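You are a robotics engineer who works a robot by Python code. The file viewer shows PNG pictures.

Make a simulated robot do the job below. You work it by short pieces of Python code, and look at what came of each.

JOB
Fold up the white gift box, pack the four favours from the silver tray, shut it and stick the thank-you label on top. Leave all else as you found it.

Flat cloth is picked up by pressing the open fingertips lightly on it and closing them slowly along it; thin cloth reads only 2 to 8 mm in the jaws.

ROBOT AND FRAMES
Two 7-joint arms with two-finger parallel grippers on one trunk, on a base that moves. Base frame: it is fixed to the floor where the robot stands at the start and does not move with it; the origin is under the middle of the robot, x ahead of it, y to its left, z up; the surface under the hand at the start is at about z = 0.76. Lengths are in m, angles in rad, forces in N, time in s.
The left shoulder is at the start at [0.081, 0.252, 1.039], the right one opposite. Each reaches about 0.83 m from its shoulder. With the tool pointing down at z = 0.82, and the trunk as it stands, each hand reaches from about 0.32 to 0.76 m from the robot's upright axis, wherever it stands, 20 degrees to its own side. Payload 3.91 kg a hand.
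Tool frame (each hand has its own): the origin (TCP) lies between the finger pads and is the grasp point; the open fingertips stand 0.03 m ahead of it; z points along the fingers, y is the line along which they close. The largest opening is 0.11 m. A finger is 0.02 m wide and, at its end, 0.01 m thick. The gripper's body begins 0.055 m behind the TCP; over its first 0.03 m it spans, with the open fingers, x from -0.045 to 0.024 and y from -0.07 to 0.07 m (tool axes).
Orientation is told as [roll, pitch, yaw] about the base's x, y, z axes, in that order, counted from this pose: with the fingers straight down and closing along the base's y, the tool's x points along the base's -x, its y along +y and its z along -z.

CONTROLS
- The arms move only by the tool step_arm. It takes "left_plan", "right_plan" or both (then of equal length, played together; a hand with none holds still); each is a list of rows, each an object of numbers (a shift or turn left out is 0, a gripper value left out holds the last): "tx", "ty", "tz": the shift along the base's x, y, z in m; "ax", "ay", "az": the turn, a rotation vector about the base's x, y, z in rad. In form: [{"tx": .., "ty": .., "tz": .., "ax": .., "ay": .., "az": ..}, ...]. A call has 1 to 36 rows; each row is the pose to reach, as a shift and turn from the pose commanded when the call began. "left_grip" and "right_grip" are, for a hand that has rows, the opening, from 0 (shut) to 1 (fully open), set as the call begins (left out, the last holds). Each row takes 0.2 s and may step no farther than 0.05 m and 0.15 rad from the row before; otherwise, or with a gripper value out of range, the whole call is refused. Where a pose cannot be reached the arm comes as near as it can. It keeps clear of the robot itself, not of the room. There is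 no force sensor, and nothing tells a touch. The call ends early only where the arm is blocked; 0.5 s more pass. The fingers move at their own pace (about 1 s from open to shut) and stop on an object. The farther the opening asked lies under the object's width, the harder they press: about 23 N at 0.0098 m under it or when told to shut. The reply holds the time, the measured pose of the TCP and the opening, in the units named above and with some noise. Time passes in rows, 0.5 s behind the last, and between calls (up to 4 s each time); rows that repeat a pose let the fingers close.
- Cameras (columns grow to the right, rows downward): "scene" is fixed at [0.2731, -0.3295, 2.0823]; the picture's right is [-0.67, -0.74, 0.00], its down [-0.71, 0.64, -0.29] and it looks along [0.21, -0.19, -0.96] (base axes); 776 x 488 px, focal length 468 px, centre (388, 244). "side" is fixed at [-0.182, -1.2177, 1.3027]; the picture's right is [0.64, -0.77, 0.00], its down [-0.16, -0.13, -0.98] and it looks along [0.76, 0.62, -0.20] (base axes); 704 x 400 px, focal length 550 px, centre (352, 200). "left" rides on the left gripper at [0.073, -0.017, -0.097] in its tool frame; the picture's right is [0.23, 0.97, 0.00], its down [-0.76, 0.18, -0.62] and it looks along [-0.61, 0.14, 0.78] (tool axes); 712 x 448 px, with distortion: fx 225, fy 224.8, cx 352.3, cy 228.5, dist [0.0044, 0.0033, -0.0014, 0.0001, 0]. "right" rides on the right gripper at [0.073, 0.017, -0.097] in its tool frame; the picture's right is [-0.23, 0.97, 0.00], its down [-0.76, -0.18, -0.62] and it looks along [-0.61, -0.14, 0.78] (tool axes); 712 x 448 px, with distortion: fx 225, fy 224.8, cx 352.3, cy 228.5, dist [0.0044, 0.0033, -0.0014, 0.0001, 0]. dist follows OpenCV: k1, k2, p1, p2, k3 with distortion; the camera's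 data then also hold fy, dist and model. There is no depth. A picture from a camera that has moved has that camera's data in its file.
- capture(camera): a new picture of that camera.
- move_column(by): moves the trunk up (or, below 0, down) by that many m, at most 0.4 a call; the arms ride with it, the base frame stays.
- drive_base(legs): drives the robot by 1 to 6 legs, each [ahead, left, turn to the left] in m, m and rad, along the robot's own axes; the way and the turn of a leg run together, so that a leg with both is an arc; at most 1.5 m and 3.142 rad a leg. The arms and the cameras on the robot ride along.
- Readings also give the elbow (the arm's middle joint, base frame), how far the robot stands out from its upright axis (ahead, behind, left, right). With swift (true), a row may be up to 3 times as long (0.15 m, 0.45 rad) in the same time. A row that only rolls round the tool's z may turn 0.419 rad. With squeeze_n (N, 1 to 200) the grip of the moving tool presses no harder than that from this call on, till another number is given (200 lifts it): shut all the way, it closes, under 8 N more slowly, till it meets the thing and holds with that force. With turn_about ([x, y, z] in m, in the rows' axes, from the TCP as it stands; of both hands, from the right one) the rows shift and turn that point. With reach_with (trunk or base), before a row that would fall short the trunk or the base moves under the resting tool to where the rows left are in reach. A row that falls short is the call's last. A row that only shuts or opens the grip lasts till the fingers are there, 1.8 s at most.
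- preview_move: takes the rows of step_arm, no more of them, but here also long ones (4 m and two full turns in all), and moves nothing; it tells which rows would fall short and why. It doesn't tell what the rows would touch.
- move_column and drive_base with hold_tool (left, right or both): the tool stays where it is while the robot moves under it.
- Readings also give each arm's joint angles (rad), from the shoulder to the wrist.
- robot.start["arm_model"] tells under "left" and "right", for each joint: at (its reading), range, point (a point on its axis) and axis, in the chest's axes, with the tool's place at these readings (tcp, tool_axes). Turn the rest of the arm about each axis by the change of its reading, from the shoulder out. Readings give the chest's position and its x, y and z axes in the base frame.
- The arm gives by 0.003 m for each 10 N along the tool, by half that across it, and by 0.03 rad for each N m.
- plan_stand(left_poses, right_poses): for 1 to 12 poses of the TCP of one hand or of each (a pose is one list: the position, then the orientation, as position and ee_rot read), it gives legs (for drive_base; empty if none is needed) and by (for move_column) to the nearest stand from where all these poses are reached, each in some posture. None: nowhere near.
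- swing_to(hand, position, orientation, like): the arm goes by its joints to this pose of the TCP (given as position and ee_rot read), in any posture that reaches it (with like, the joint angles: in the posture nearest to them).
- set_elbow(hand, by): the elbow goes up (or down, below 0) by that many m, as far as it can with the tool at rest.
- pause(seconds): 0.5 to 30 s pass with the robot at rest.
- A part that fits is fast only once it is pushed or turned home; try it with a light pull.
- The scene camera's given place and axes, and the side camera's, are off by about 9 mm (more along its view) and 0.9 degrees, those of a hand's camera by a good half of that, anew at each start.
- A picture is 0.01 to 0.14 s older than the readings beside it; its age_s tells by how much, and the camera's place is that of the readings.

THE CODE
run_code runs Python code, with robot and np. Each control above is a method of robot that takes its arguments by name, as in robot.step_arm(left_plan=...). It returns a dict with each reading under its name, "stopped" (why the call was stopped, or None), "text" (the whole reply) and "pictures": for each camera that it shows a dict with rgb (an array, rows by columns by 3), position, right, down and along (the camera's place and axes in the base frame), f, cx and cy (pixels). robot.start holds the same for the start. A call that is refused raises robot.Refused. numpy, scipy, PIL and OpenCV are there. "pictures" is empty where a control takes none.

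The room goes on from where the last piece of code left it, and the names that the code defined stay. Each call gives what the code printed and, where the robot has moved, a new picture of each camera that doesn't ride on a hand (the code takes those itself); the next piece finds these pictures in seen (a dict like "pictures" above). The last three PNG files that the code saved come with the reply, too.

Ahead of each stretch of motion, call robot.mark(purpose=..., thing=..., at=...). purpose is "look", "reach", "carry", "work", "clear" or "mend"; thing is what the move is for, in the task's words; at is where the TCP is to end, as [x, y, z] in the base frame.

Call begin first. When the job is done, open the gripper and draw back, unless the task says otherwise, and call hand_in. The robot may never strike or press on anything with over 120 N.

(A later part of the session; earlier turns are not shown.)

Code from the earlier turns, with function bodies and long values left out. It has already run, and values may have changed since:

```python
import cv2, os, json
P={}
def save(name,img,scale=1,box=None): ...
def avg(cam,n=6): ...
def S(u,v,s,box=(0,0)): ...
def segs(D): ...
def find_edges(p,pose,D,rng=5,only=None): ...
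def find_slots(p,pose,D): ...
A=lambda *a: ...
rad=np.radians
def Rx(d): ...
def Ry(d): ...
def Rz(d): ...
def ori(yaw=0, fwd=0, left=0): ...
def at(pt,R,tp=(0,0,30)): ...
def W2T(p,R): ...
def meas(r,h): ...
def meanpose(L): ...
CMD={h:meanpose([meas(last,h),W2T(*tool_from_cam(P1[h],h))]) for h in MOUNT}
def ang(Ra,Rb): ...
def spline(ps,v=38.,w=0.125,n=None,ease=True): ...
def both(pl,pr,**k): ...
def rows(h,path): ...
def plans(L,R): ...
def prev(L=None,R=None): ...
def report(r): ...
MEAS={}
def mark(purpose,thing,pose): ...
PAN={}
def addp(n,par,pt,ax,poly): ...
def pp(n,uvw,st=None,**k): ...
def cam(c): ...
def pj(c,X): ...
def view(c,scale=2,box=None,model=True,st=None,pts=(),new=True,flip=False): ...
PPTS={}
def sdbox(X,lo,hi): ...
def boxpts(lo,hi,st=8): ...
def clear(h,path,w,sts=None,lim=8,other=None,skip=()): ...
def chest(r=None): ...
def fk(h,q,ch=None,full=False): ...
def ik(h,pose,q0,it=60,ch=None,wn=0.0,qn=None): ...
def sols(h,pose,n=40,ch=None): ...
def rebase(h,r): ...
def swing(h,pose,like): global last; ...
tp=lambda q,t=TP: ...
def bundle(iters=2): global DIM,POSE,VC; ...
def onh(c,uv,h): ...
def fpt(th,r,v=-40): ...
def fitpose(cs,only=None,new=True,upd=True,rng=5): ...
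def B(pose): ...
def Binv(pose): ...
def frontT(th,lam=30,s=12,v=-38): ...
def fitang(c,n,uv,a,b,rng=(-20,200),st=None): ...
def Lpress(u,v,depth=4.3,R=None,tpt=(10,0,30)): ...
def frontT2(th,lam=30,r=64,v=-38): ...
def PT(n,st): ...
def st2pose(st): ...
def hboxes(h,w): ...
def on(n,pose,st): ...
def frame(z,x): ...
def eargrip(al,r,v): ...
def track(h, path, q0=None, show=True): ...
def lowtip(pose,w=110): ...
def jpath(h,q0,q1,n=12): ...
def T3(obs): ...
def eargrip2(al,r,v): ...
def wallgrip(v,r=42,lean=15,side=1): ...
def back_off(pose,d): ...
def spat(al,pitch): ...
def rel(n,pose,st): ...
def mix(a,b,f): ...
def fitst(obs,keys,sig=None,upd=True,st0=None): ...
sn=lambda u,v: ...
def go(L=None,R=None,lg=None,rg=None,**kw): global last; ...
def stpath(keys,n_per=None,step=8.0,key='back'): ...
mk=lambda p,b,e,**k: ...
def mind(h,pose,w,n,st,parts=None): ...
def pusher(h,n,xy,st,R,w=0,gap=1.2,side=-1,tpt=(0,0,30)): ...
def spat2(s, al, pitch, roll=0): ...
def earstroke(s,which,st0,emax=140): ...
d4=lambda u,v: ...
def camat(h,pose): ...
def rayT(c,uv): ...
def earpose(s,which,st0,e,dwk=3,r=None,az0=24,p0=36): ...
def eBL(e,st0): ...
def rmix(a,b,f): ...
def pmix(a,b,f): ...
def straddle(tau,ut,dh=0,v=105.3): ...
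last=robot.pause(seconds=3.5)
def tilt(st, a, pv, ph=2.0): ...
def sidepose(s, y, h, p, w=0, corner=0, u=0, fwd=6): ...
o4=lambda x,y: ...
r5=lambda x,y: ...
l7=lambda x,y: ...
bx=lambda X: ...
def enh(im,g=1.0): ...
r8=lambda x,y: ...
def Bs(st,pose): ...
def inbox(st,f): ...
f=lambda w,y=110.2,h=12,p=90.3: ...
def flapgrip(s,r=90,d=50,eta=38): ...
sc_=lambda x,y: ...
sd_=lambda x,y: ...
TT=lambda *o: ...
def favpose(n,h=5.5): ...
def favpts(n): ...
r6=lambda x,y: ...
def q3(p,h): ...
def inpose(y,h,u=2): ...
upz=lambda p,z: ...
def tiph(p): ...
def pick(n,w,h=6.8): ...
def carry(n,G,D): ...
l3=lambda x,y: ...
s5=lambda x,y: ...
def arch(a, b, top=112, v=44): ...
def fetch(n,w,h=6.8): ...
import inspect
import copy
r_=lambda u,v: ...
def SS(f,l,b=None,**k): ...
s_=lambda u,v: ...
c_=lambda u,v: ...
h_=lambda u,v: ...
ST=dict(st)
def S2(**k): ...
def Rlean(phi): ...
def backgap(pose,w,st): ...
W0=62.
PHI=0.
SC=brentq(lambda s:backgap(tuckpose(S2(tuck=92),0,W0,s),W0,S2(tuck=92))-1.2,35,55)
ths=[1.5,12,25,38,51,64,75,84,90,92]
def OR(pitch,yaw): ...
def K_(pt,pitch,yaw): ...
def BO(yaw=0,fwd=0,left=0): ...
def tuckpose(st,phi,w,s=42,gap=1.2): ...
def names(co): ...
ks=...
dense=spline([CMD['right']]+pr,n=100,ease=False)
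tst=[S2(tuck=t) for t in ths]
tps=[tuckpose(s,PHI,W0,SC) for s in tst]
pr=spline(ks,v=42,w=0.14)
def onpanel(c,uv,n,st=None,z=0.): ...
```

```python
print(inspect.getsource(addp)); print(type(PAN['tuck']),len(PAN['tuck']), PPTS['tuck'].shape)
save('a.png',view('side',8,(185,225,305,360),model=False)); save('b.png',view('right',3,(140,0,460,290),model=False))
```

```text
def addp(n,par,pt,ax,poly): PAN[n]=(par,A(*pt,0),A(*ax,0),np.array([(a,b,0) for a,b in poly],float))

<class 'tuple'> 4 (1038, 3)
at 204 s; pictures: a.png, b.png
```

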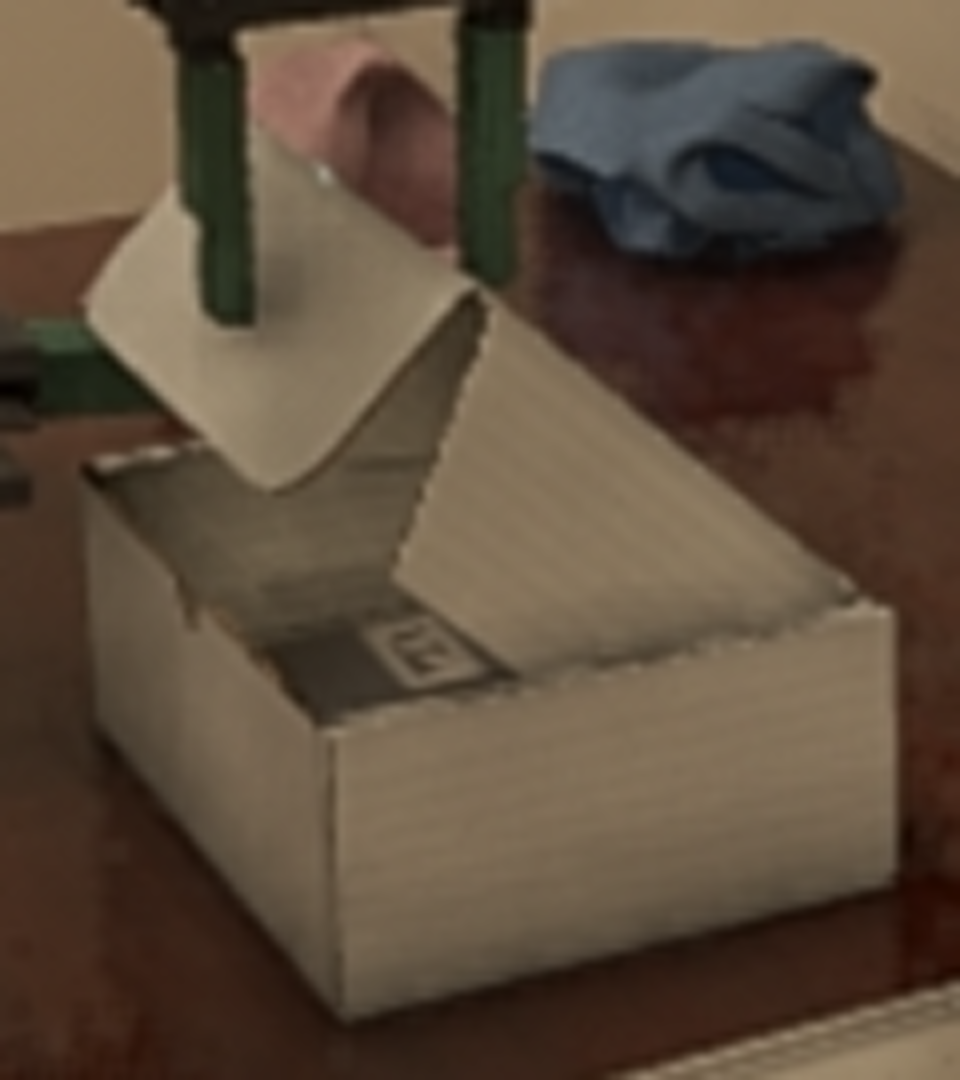

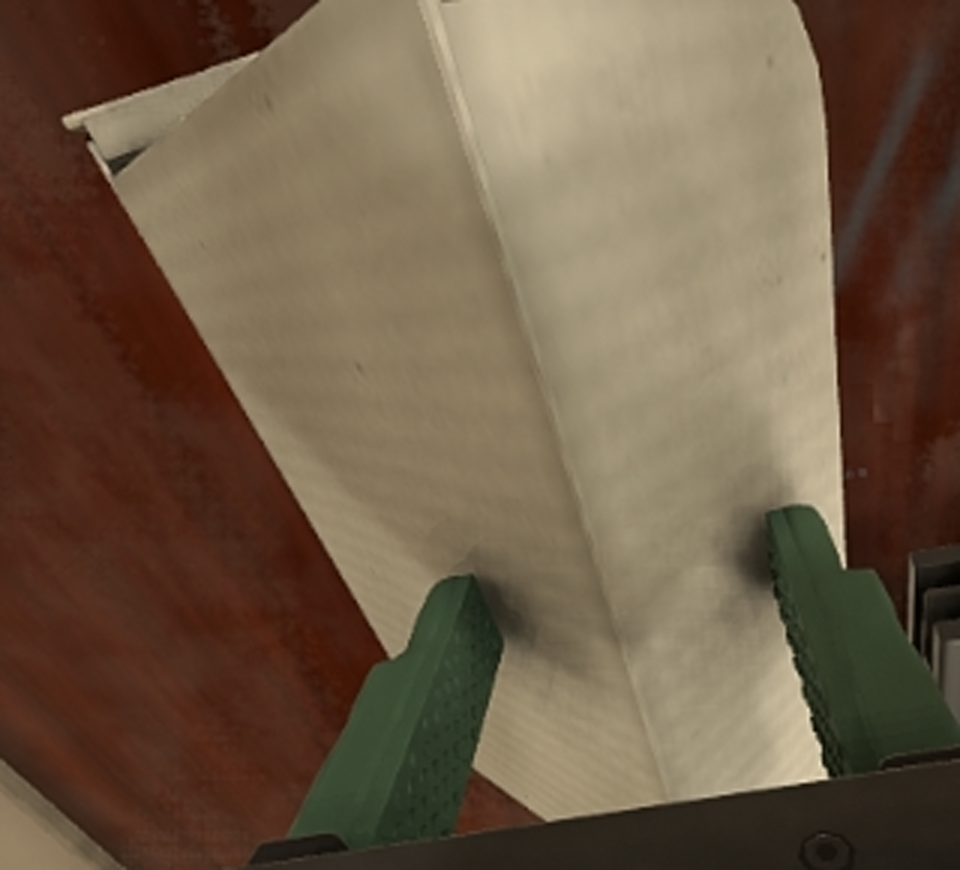

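```python
par,pt,ax,poly=PAN['tuck']
poly=np.array([(305,-92,0),(361,-91,0),(372,-86,0),(377,-76,0),(377,76,0),(372,86,0),(361,91,0),(305,92,0)],float)
PAN['tuck']=(par,pt,ax,poly)
X=PPTS['tuck'].copy(); X[:,0]=305+(X[:,0]-305)*72/68; X[:,1]*=92/93; PPTS['tuck']=X
s_=lambda u,v:S(u,v,8,(185,225)); r_=lambda u,v:S(u,v,3,(140,0)); t=1.15
tipseg=((377,-70,-t),(377,70,-t))
obs=[('side','outR',(-78,-108.5,-t),s_(345,1022)),('side','outR',(78,-108.5,-t),s_(897,885)),('side','outR',(78,-188.5,-t),s_(893,607)),('side','outR',(-78,-188.5,-t),s_(335,735)),
('side','front',(-76.5,105,-t),s_(97,730)),('side','front',(-155,105,-t),s_(82,468)),
('side','lid',(305,-97,-t),s_(477,283)),('side','tuck',((377,-70,0),(377,70,0)),s_(170,410)),
('right','outR',(78,-188.5,-t),r_(63,120)),('right','lid',((155,-90,-t),(155,90,-t)),r_(200,335)),('right','lid',((155,-90,-t),(155,90,-t)),r_(370,630)),
('right','lid',((305,-90,-t),(305,90,-t)),r_(450,100)),('right','lid',((305,-90,-t),(305,90,-t)),r_(620,640)),('right','tuck',tipseg,r_(830,180)),('right','tuck',tipseg,r_(845,520)),
('left','tuck',((377,-70,0),(377,70,0)),h_(100,366)),('left','tuck',((377,-70,0),(377,70,0)),h_(220,385)),('left','outL',(-78,188.5,-t),h_(610,298))]
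fitst(obs,['du','dv','dyaw','lid','tuck','back'],upd=True)
print('gaps',mind('right',MEAS['right'],62.4,'tuck',ST,['tip+']),backgap(MEAS['right'],62.4,ST))
L0=CMD['left']
ks=[L0,back_off(L0,45),K_((-62,5,125),18,-3),K_((-55,70,160),35,-8),K_((-20,115,178),46,-10)]
pl=spline(ks,v=42,w=0.13); print(len(pl),[np.round(tp(p,(0,0,30))) for p in pl])
clear('left',spline([L0]+pl,n=80,ease=False),16,lim=12,other=(CMD['right'],62))
track('left',pl); prev(L=pl)
```

```text
{'du': 41.6, 'dv': -111.0, 'dyaw': 2.2, 'lid': 45.4, 'tuck': 90.3, 'back': 90.5} res [ 0.1 -0.4  0.3 -0.7  0.4 -0.4 -0.1 -1.3  0.4 -1.6 -0.5 -0.1  0.6  0.4 -1.1 -0.3 -0.2 -0.8  0.1  1.2 -0.2 -0.9 -0.9 -0.8 -0.2  0.   1.5]
gaps 3.10760344264515 2.851201408473748
9 [array([ -9., -17., 110.]), array([-38., -16., 114.]), array([-58.,  -4., 120.]), array([-62.,  13., 129.]), array([-61.,  36., 142.]), array([-57.,  62., 156.]), array([-47.,  87., 167.]), array([-29., 106., 175.]), array([-20., 115., 178.])]
clear left {('tip+', 'flapL'): (9.1, 3), ('fin+', 'flapL'): (9.8, 1), ('tip-', 'flapL'): (5.9, 9), ('fin-', 'tuck'): (4.6, 0), ('fin-', 'flapL'): (6.1, 0), ('tip-', 'tuck'): (5.8, 16)}
[ 2.19 -0.   -2.1   2.05  0.19 -2.    2.21] err 0.0 wrist [-227.  -26.  137.] elbow [-117.  220.  286.]
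[ 2.39 -0.15 -2.21  2.12  0.48 -1.99  2.48] err 0.0 wrist [-255.  -26.  148.] elbow [-130.  173.  348.]
[ 2.42 -0.09 -2.13  2.23  0.57 -1.98  2.43] err 0.0 wrist [-270.  -12.  176.] elbow [-129.  191.  361.]
[ 2.48 -0.   -2.08  2.31  0.66 -1.89  2.36] err 0.0 wrist [-268.    5.  207.] elbow [-130.  220.  381.]
[ 2.55  0.13 -2.03  2.37  0.75 -1.78  2.27] err 0.0 wrist [-257.   29.  242.] elbow [-136.  262.  404.]
[ 2.61  0.28 -1.98  2.41  0.85 -1.66  2.13] err 0.0 wrist [-241.   55.  276.] elbow [-149.  311.  421.]
[ 2.64  0.43 -1.94  2.4   0.95 -1.54  1.94] err 0.0 wrist [-217.   80.  306.] elbow [-166.  360.  426.]
[ 2.64  0.54 -1.9   2.35  1.04 -1.46  1.76] err 0.0 wrist [-188.  100.  327.] elbow [-179.  394.  420.]
[ 2.62  0.59 -1.87  2.31  1.08 -1.44  1.66] err 0.0 wrist [-173.  109.  336.] elbow [-182.  408.  411.]
preview: every row is in reach
at 204 s; pictures: scene, side
```

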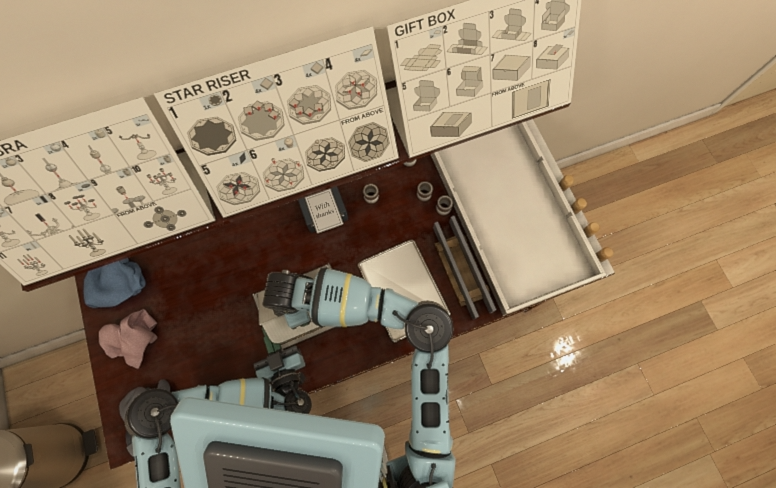

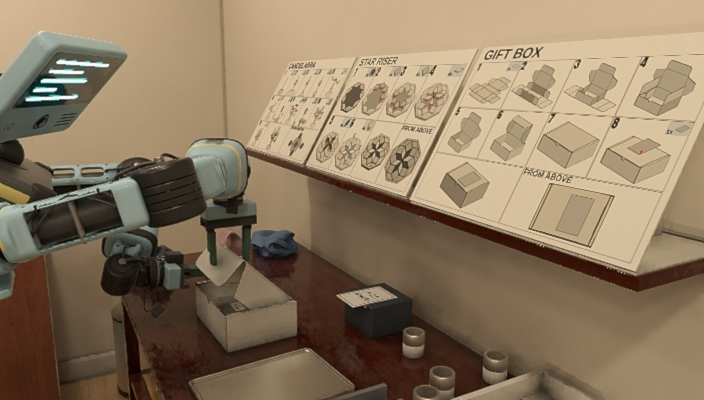

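```python
ks=[L0,K_((-12,-13,106),10,-1),K_((-42,-10,108),15,-4),K_((-64,12,122),23,-6),K_((-55,72,158),37,-9),K_((-20,118,178),46,-10)]
pl=spline(ks,v=42,w=0.13); print(len(pl),[np.round(tp(p,(0,0,30))) for p in pl])
clear('left',spline([L0]+pl,n=80,ease=False),20,S2(flapL=86.),lim=12,other=(CMD['right'],62))
print(np.round(np.array(track('left',pl,show=False))[:,[3,5]].T,2))
mark('clear','the left flap of the gift box lid',pl[-1])
go(L=[L0],lg=20)
ST['flapL']=85.
save('a.png',view('side',5,(170,200,320,360))); save('b.png',view('left',1.5,model=['lid','tuck','front','flapL']))
```

```text
8 [array([ -7., -13., 106.]), array([-42., -10., 108.]), array([-62.,   7., 119.]), array([-63.,  31., 134.]), array([-58.,  61., 152.]), array([-47.,  89., 166.]), array([-29., 109., 175.]), array([-20., 118., 178.])]
clear left {('tip+', 'flapL'): (5.1, 0), ('fin+', 'flapL'): (5.2, 0), ('fin-', 'tuck'): (4.7, 0), ('tip-', 'flapL'): (11.0, 10), ('tip-', 'tuck'): (10.9, 10)}
[[ 2.06  2.17  2.28  2.36  2.4   2.4   2.35  2.31]
 [-1.97 -2.   -1.99 -1.88 -1.74 -1.61 -1.53 -1.5 ]]
t 204.7 stopped None
l tip [ 12.9 -15.2 107.7] err [-0.9 -0.1  0.1] rot [-0.24  0.34  0.12] w 20.2 q [2.208, 0.014, -2.108, 1.99, 0.194, -1.925, 2.211]
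r tip [  11.8 -115.4  155.7] err [-0.3  0.3  1.8] rot [0.01 0.32 0.16] w 62.4 q [2.442, 0.449, -1.721, 1.566, 1.84, -1.555, -0.524]
at 205 s; pictures: scene, side, a.png, b.png
```

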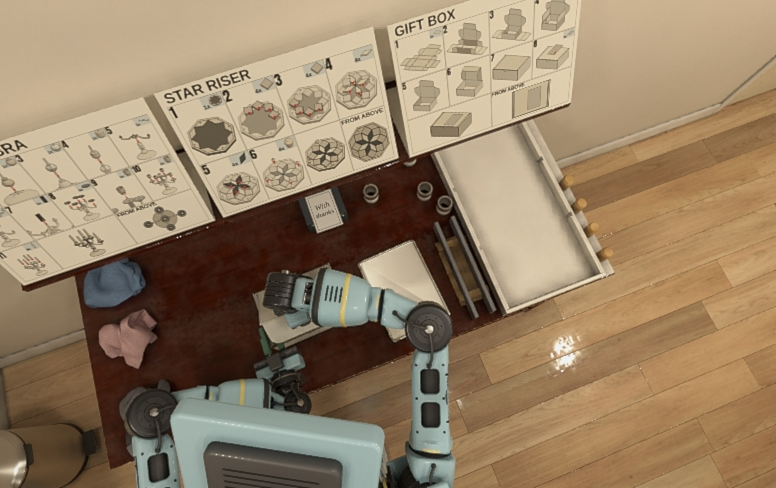

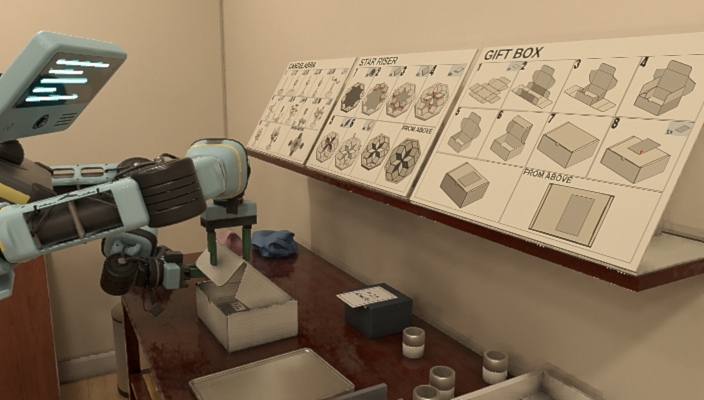

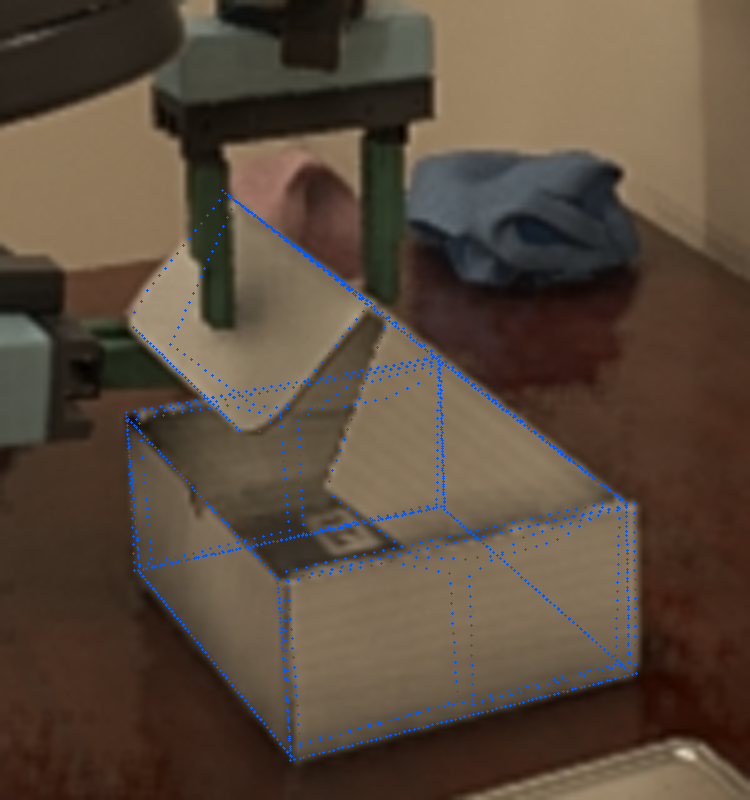

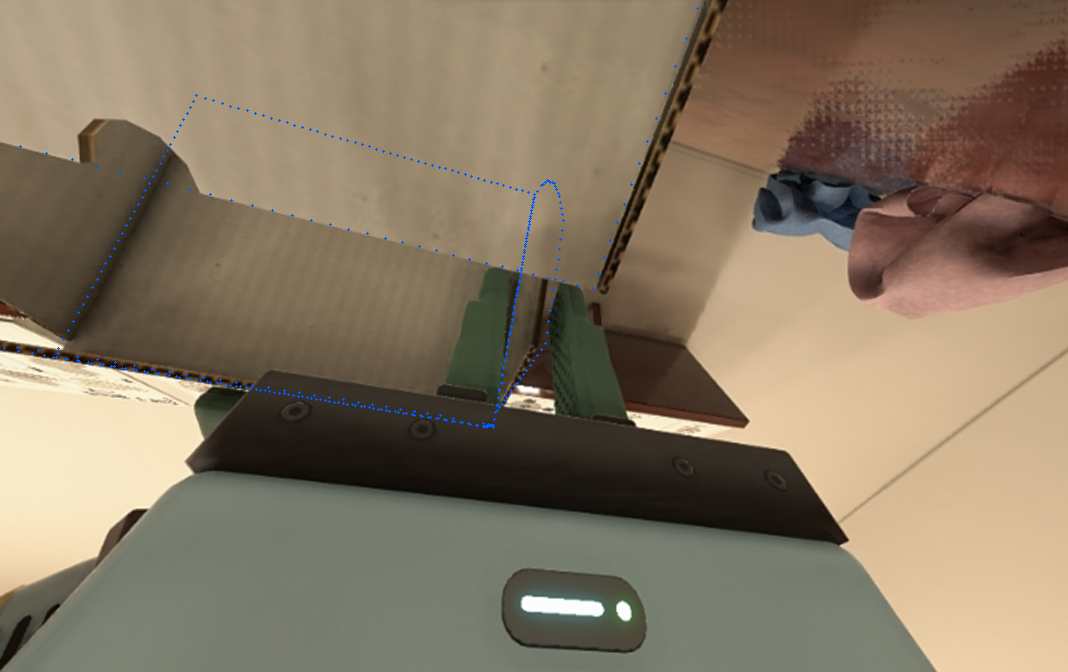

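```python
r=prev(L=pl)
if 'every row is in reach' in r['text']:
    go(L=pl)
save('a.png',view('side',8,(185,225,305,360),model=False)); save('b.png',view('right',3,(140,0,460,290),model=False)); save('c.png',view('left',1.5))
```

```text
preview: every row is in reach
t 206.6 stopped None
l tip [-20.1 118.9 177.5] err [-0.1  0.9 -0.5] rot [0.14 0.02 0.02] w 20.2 q [2.517, 0.614, -1.778, 2.307, 1.042, -1.517, 1.611]
r tip [  11.9 -115.6  154.9] err [-0.2  0.1  1. ] rot [-0.    0.2   0.16] w 62.4 q [2.436, 0.449, -1.723, 1.566, 1.834, -1.552, -0.524]
at 207 s; pictures: scene, side, a.png, b.png, c.png
```

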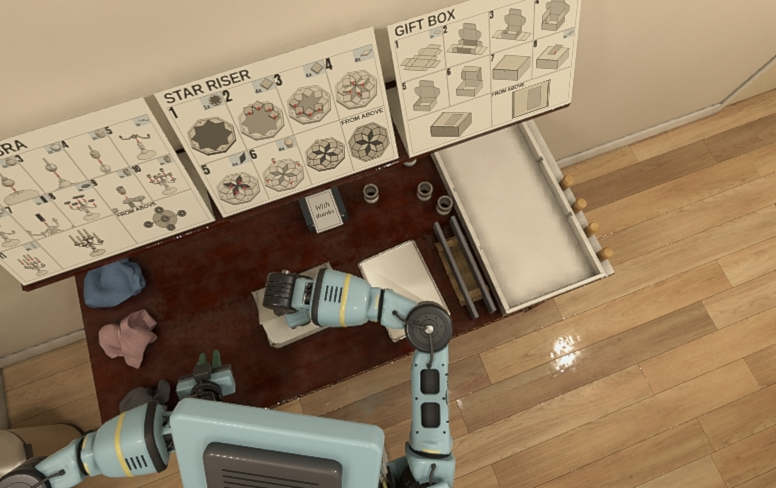

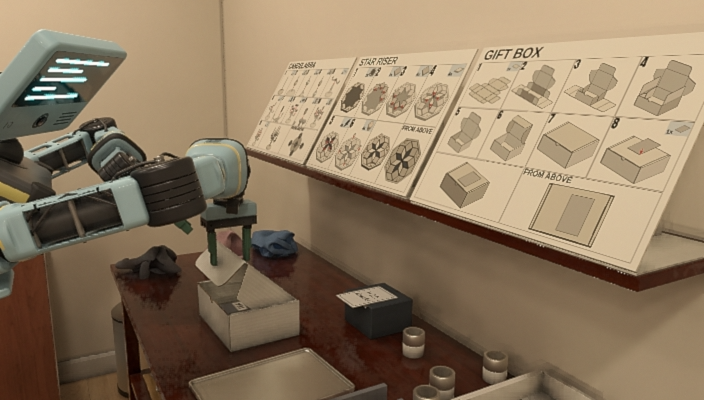

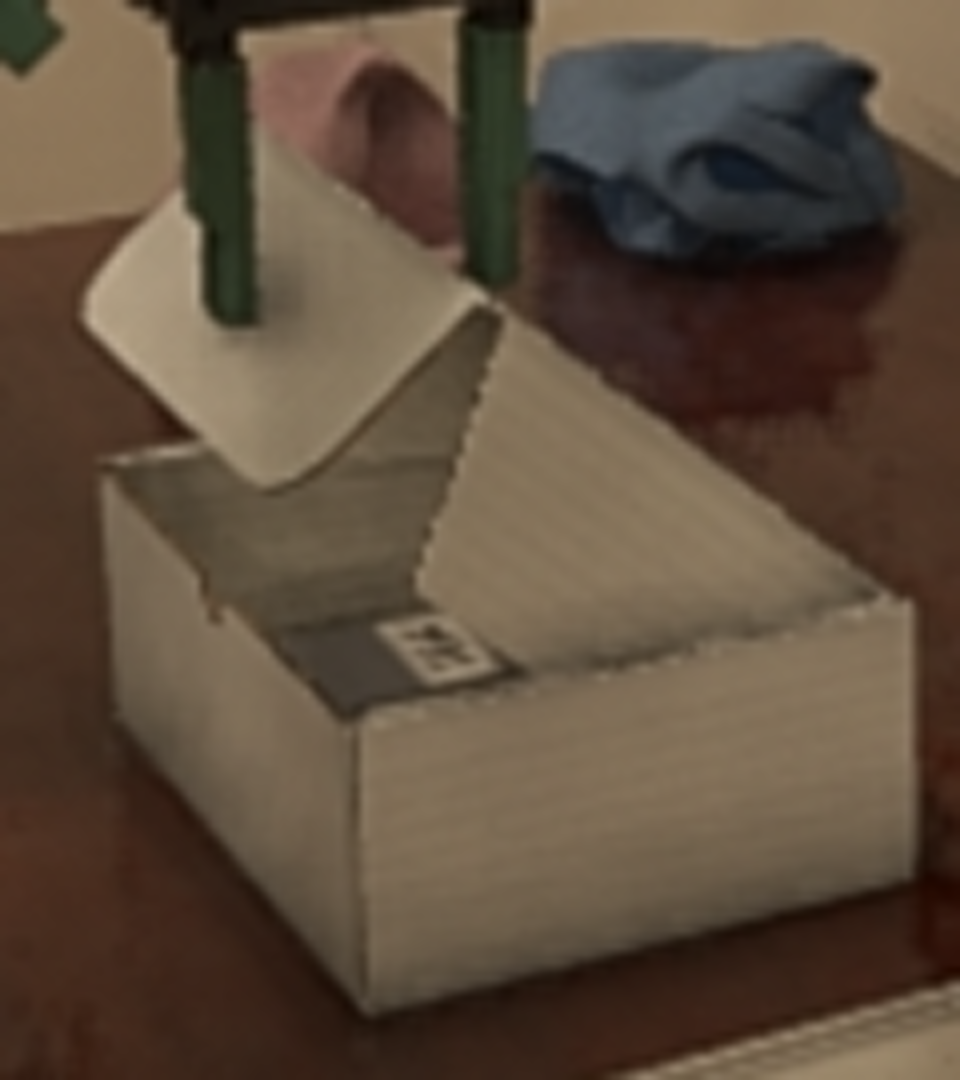

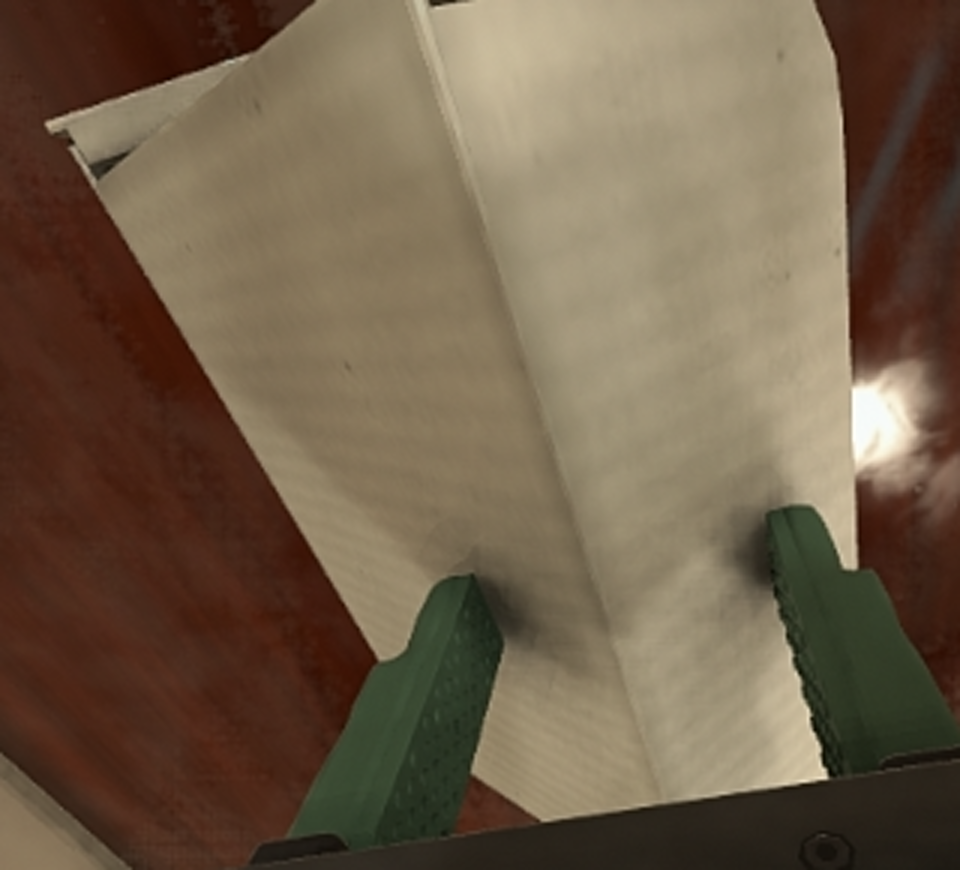

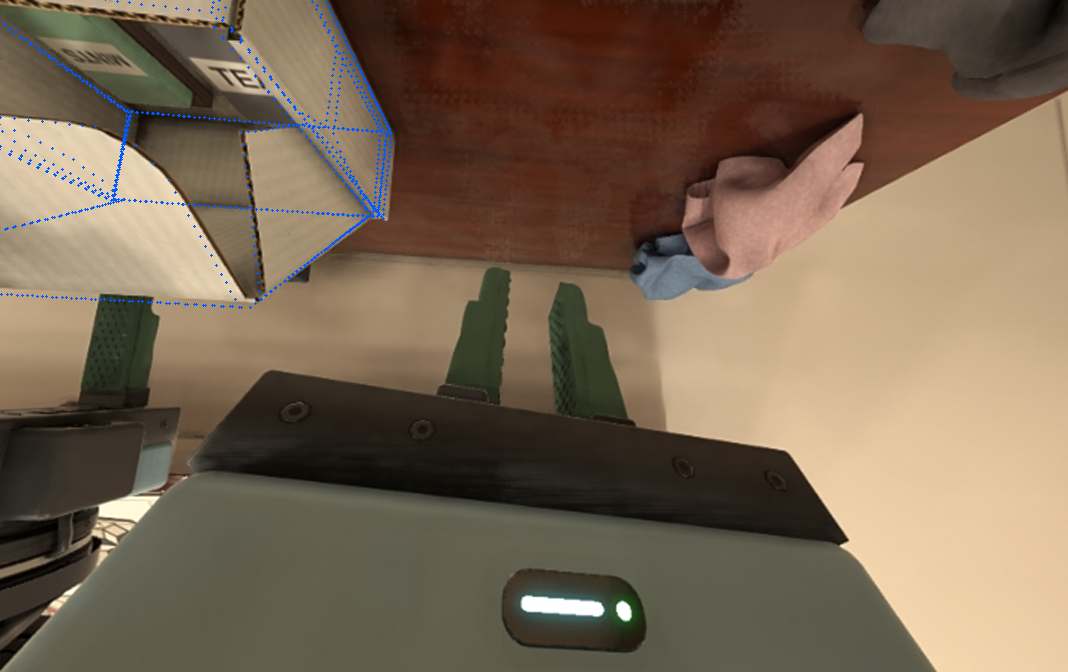

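```python
obs=[('side','outR',(-78,-108.5,-t),s_(372,1017)),('side','outR',(78,-108.5,-t),s_(916,878)),('side','outR',(78,-188.5,-t),s_(913,599)),('side','outR',(-78,-188.5,-t),s_(360,726)),
('side','front',(-76.5,105,-t),s_(115,720)),('side','front',(-155,105,-t),s_(100,467)),
('side','lid',(305,-97,-t),s_(490,293)),('side','tuck',((377,-70,0),(377,70,0)),s_(170,410)),
('right','outR',(78,-188.5,-t),r_(46,124)),('right','lid',((155,-90,-t),(155,90,-t)),r_(185,335)),('right','lid',((155,-90,-t),(155,90,-t)),r_(360,630)),
('right','lid',((305,-90,-t),(305,90,-t)),r_(443,100)),('right','lid',((305,-90,-t),(305,90,-t)),r_(612,640)),('right','tuck',tipseg,r_(845,180)),('right','tuck',tipseg,r_(857,520)),
('left','tuck',tipseg,h_(20,117)),('left','lid',(305,97,-t),h_(261,300)),('left','outL',(78,188.5,-t),h_(386,219)),('left','outL',(-78,188.5,-t),h_(243,39)),('left','outL',(78,108.5,-t),h_(394,140))]
fitst(obs,['du','dv','dyaw','lid','tuck','back'],upd=True)
print('gaps',mind('right',MEAS['right'],62.4,'tuck',ST,['tip+']),backgap(MEAS['right'],62.4,ST))
def contacts(pose,w,st):
    f=tp(pose,(0,w/2,30)); b=tp(pose,(0,-w/2,30)); Rt,tt=PT('tuck',st); Rl,tl=PT('lid',st)
    print('front on tuck',np.round((f-tt)@Rt-A(305,0,0),1),'back on lid',np.round((b-tl)@Rl-A(305,0,0),1))
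contacts(MEAS['right'],62.4,ST)
print(last['t'])
P1=copy.deepcopy(P['left']); save('c.png',view('left',3,(0,0,300,230))); print(np.abs(P['left']['rgb'].astype(float)-P1['rgb']).mean())
```

```text
{'du': 47.3, 'dv': -109.7, 'dyaw': 2.0, 'lid': 47.8, 'tuck': 83.1, 'back': 90.2} res [-1.  -0.7 -0.1 -0.6 -0.  -0.  -0.9 -0.9  0.6 -1.1 -0.3 -0.6 -0.2  0.7 -0.5 -1.1  0.1 -2.3 -1.6  0.7  0.3  0.3 -0.6 -0.5 -1.5  1.8  1.   2.8  0.1
 -0.9  1.1 -0.9]
gaps 2.795819774783958 2.650168911189065
front on tuck [40.1 -4.7 -2. ] back on lid [-39.7  -4.6  -2. ]
206.6
5.683712881219904
at 207 s; pictures: c.png
```

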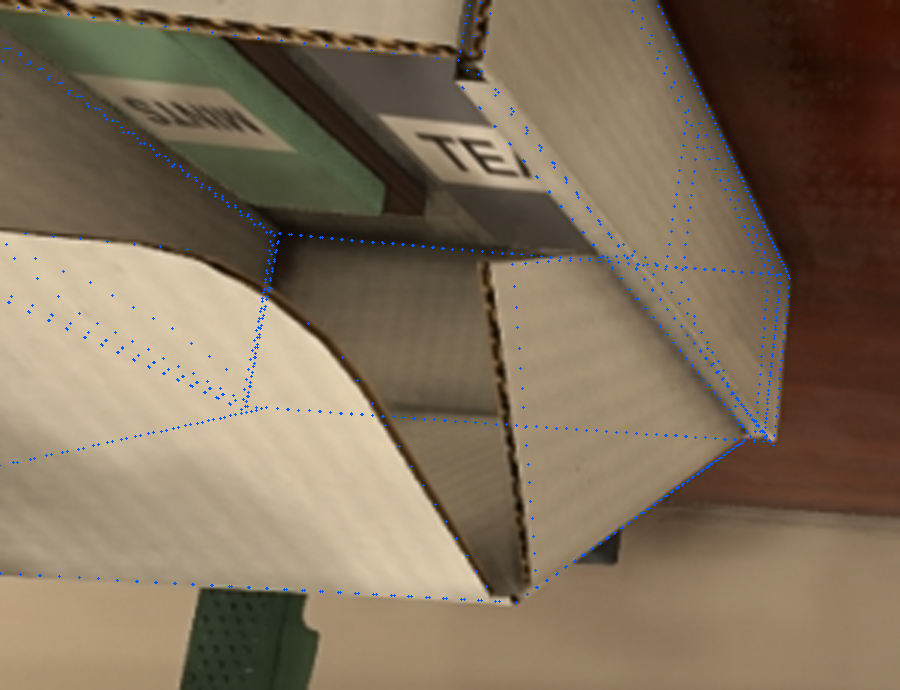

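```python
I0={c:avg(c,4)['rgb'].astype(np.float32) for c in ['left','right','side']}
r=robot.pause(seconds=0.7); print(r['t']); report(r)
I1={c:avg(c,4)['rgb'].astype(np.float32) for c in ['left','right','side']}
def shift(c,b,Ia=None,Ib=None):
    a=(Ia or I0)[c].mean(2)[b[1]:b[3],b[0]:b[2]]; e=(Ib or I1)[c].mean(2)[b[1]:b[3],b[0]:b[2]]
    nz=lambda x:((x-x.mean())/x.std()).astype(np.float32)
    W_=np.eye(2,3,dtype=np.float32); cc,W_=cv2.findTransformECC(nz(a),nz(e),W_,cv2.MOTION_TRANSLATION); return np.round(W_[:,2],2)
print('left: box front corner',shift('left',(120,5,180,45)),'tuck',shift('left',(60,70,140,140)),'cloth',shift('left',(440,90,580,190)))
print('right: box back corner',shift('right',(145,25,195,75)),'tuck edge',shift('right',(395,0,440,60)))
print('side: box',shift('side',(220,290,305,356)),'cloth',shift('side',(250,225,302,262)))
```

```text
207.3
l tip [-19.6 118.7 177.8] err [ 0.3  0.6 -0.3] rot [ 0.2  -0.07  0.04] w 20.2 q [2.517, 0.613, -1.778, 2.307, 1.04, -1.518, 1.614]
r tip [  12.  -115.6  154.8] err [-0.2  0.1  0.9] rot [0.01 0.2  0.15] w 62.4 q [2.436, 0.449, -1.723, 1.566, 1.834, -1.552, -0.524]
left: box front corner [0.07 0.02] tuck [-0.    0.04] cloth [-0.13 -0.16]
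right: box back corner [-0.1  -0.01] tuck edge [-0.02 -0.06]
side: box [0.   0.01] cloth [0.02 0.01]
at 207 s; pictures: scene, side
```

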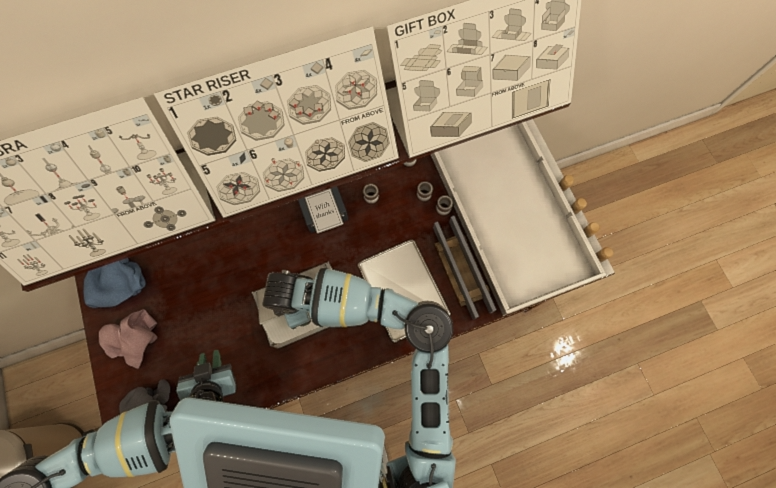

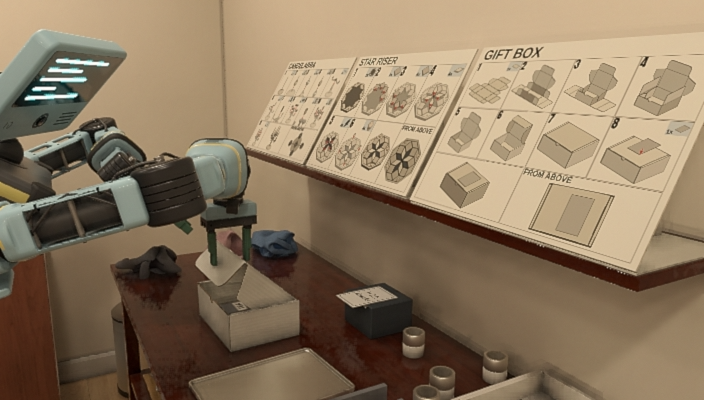

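```python
def backstop(y0,psi,lean,w,h=76.,gap=1.0):
    p=rad(psi); R=Rz(ST['dyaw'])@Ry(-lean)@frame((0,-np.cos(p),-np.sin(p)),(0,np.sin(p),-np.cos(p)))
    c=pp('back',A(76.5+h-1,y0,-1.15-gap))
    return at(c,R,(0,-w/2-10,30))
for y0,psi,lean,w in [(20,52,3,20),(24,50,3,24),(20,54,5,20)]:
    Lb=backstop(y0,psi,lean,w); print(y0,psi,lean,w,np.round(tp(Lb,(0,0,30)),1)); 
    clear('left',[Lb],w,lim=14,other=(CMD['right'],62)); track('left',[Lb],q0=[2.1,0.2,-1.3,0.6,1.9,-1.4,-0.85])
print(np.round(Lb[1],2))
```

```text
20 52 3 20 [144.9 -86.3  77.1]
clear left {('tip-', 'back'): (2.0, 0), ('tip-', 'lid'): (2.0, 0), ('fin-', 'back'): (11.1, 0), ('fin-', 'lid'): (5.2, 0), ('body', 'lid'): (6.2, 0), ('body', 'flapL'): (8.4, 0)}
[ 2.    0.03 -1.35  0.75  1.8  -1.14 -0.94] err 0.0 wrist [131.  49. 250.] elbow [-121.  227.  246.]
24 50 3 24 [146.8 -82.3  77.2]
clear left {('tip-', 'back'): (2.0, 0), ('tip-', 'lid'): (2.0, 0), ('fin-', 'back'): (10.2, 0), ('fin-', 'lid'): (4.8, 0), ('body', 'lid'): (5.7, 0), ('body', 'flapL'): (5.7, 0)}
[ 1.99  0.05 -1.33  0.76  1.81 -1.13 -0.97] err 0.0 wrist [133.  59. 245.] elbow [-121.  234.  242.]
20 54 5 20 [144.9 -86.3  77.8]
clear left {('tip-', 'back'): (1.9, 0), ('tip-', 'lid'): (1.9, 0), ('fin-', 'back'): (11.9, 0), ('fin-', 'lid'): (5.2, 0), ('body', 'lid'): (5.7, 0), ('body', 'flapL'): (9.2, 0)}
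[ 2.01  0.04 -1.38  0.79  1.76 -1.12 -0.9 ] err 0.0 wrist [125.  42. 255.] elbow [-120.  230.  250.]
[[ 0.02  1.    0.09]
 [ 0.81  0.03 -0.58]
 [-0.59  0.09 -0.81]]
at 207 s; pictures: none, as the robot has not moved
```

```python
Lb=backstop(20,53,4,20,h=75.,gap=1.6); L0=CMD['left']
RM=lambda f:pmix(L0,Lb,f)[1]
tb=tp(Lb,(0,0,30))
ks=[L0,at((48,100,176),RM(.36)),at((122,48,155),RM(.75)),at((154,-35,116),RM(.98)),at(tb+A(9,4,7),Lb[1]),Lb]
pl=spline(ks,v=40,w=0.135); print(len(pl),[np.round(tp(p,(0,0,30))) for p in pl])
clear('left',spline([L0]+pl,n=90,ease=False),20,lim=12,other=(CMD['right'],62))
track('left',pl); r=prev(L=pl)
```

```text
14 [array([-11., 116., 178.]), array([  7., 113., 177.]), array([ 24., 108., 177.]), array([ 41., 102., 176.]), array([ 58.,  96., 175.]), array([ 76.,  87., 172.]), array([ 94.,  75., 167.]), array([111.,  61., 161.]), array([126.,  43., 153.]), array([143.,  12., 139.]), array([154., -25., 122.]), array([154., -60., 101.]), array([155., -82.,  84.]), array([146., -86.,  76.])]
clear left {('tip-', 'back'): (2.4, 89), ('tip-', 'lid'): (2.4, 89), ('fin-', 'lid'): (5.2, 89), ('body', 'lid'): (5.7, 89), ('fin-', 'back'): (10.5, 89), ('body', 'flapL'): (8.5, 89)}
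[ 2.5   0.65 -1.77  2.29  1.03 -1.45  1.51] err 0.0 wrist [-162.  121.  337.] elbow [-182.  426.  381.]
[ 2.47  0.7  -1.75  2.24  1.03 -1.33  1.32] err 0.0 wrist [-142.  136.  338.] elbow [-188.  439.  371.]
[ 2.45  0.73 -1.74  2.17  1.06 -1.21  1.12] err 0.0 wrist [-119.  149.  340.] elbow [-192.  448.  363.]
[ 2.43  0.75 -1.73  2.09  1.13 -1.1   0.91] err 0.0 wrist [-93. 161. 341.] elbow [-193.  452.  357.]
[ 2.41  0.74 -1.72  2.    1.23 -1.    0.69] err 0.0 wrist [-65. 171. 342.] elbow [-192.  452.  352.]
[ 2.38  0.72 -1.71  1.88  1.36 -0.92  0.44] err 0.0 wrist [-35. 176. 340.] elbow [-186.  445.  347.]
[ 2.35  0.67 -1.7   1.75  1.51 -0.88  0.17] err 0.0 wrist [ -3. 177. 337.] elbow [-175.  432.  341.]
[ 2.31  0.61 -1.67  1.6   1.66 -0.88 -0.11] err 0.0 wrist [ 30. 173. 332.] elbow [-163.  414.  331.]
[ 2.26  0.53 -1.63  1.43  1.8  -0.92 -0.37] err 0.0 wrist [ 62. 164. 325.] elbow [-148.  389.  319.]
[ 2.2   0.39 -1.58  1.21  1.9  -0.99 -0.61] err 0.0 wrist [ 97. 139. 313.] elbow [-131.  346.  304.]
[ 2.15  0.22 -1.54  0.96  1.97 -1.08 -0.85] err 0.0 wrist [127. 106. 296.] elbow [-120.  292.  289.]
[ 2.11  0.09 -1.53  0.79  1.98 -1.1  -0.95] err 0.0 wrist [135.  72. 277.] elbow [-117.  249.  278.]
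[ 2.09  0.01 -1.53  0.69  1.99 -1.1  -1.  ] err 0.0 wrist [138.  50. 260.] elbow [-119.  221.  269.]
[ 2.08  0.04 -1.55  0.76  1.97 -1.06 -0.95] err 0.0 wrist [129.  46. 252.] elbow [-119.  230.  265.]
preview: every row is in reach
at 207 s; pictures: scene, side
```

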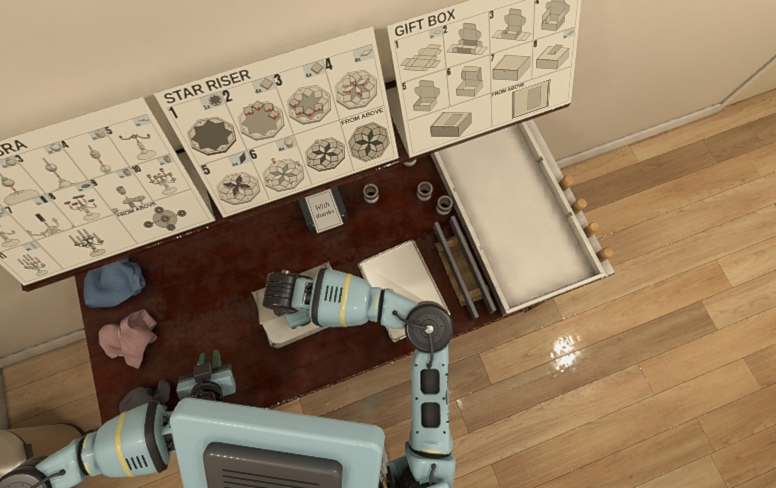

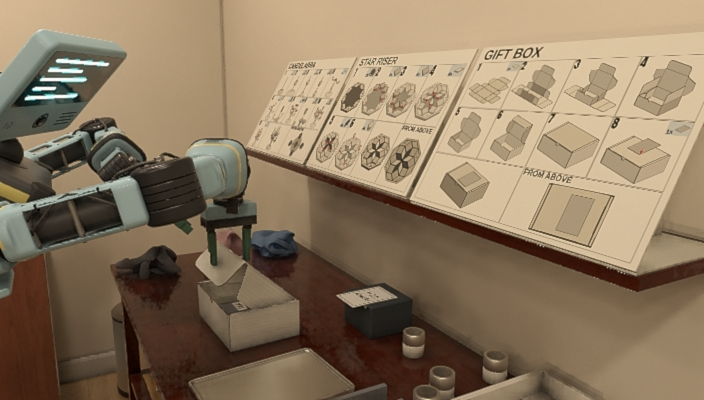

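```python
pl[-2]=at(tb+A(8,2,2),Lb[1]); pl[-3]=(pl[-3][0]+A(2,-3,-4),pl[-3][1])
clear('left',spline([L0]+pl,n=90,ease=False),20,lim=8,other=(CMD['right'],62))
mark('reach','the back wall of the gift box, to steady it',Lb)
go(L=pl)
save('a.png',view('left',1.5,model=['lid','back','tuck','outL','flapL'])); save('b.png',view('right',3,(140,0,460,290),model=['lid','tuck'])); save('c.png',view('side',5,(170,200,330,360)))
```

```text
clear left {('tip-', 'back'): (2.4, 89), ('tip-', 'lid'): (2.4, 89), ('fin-', 'lid'): (5.2, 89), ('body', 'lid'): (5.7, 89)}
t 210.6 stopped None
l tip [144.5 -87.2  73.9] err [-1.2 -1.  -2.5] rot [ 0.21 -0.33  0.15] w 19.8 q [2.063, 0.042, -1.531, 0.782, 1.937, -1.054, -0.935]
r tip [  12.1 -115.7  154.7] err [0.  0.  0.8] rot [-0.01  0.28  0.15] w 62.4 q [2.436, 0.449, -1.723, 1.566, 1.834, -1.552, -0.524]
at 211 s; pictures: scene, side, a.png, b.png, c.png
```

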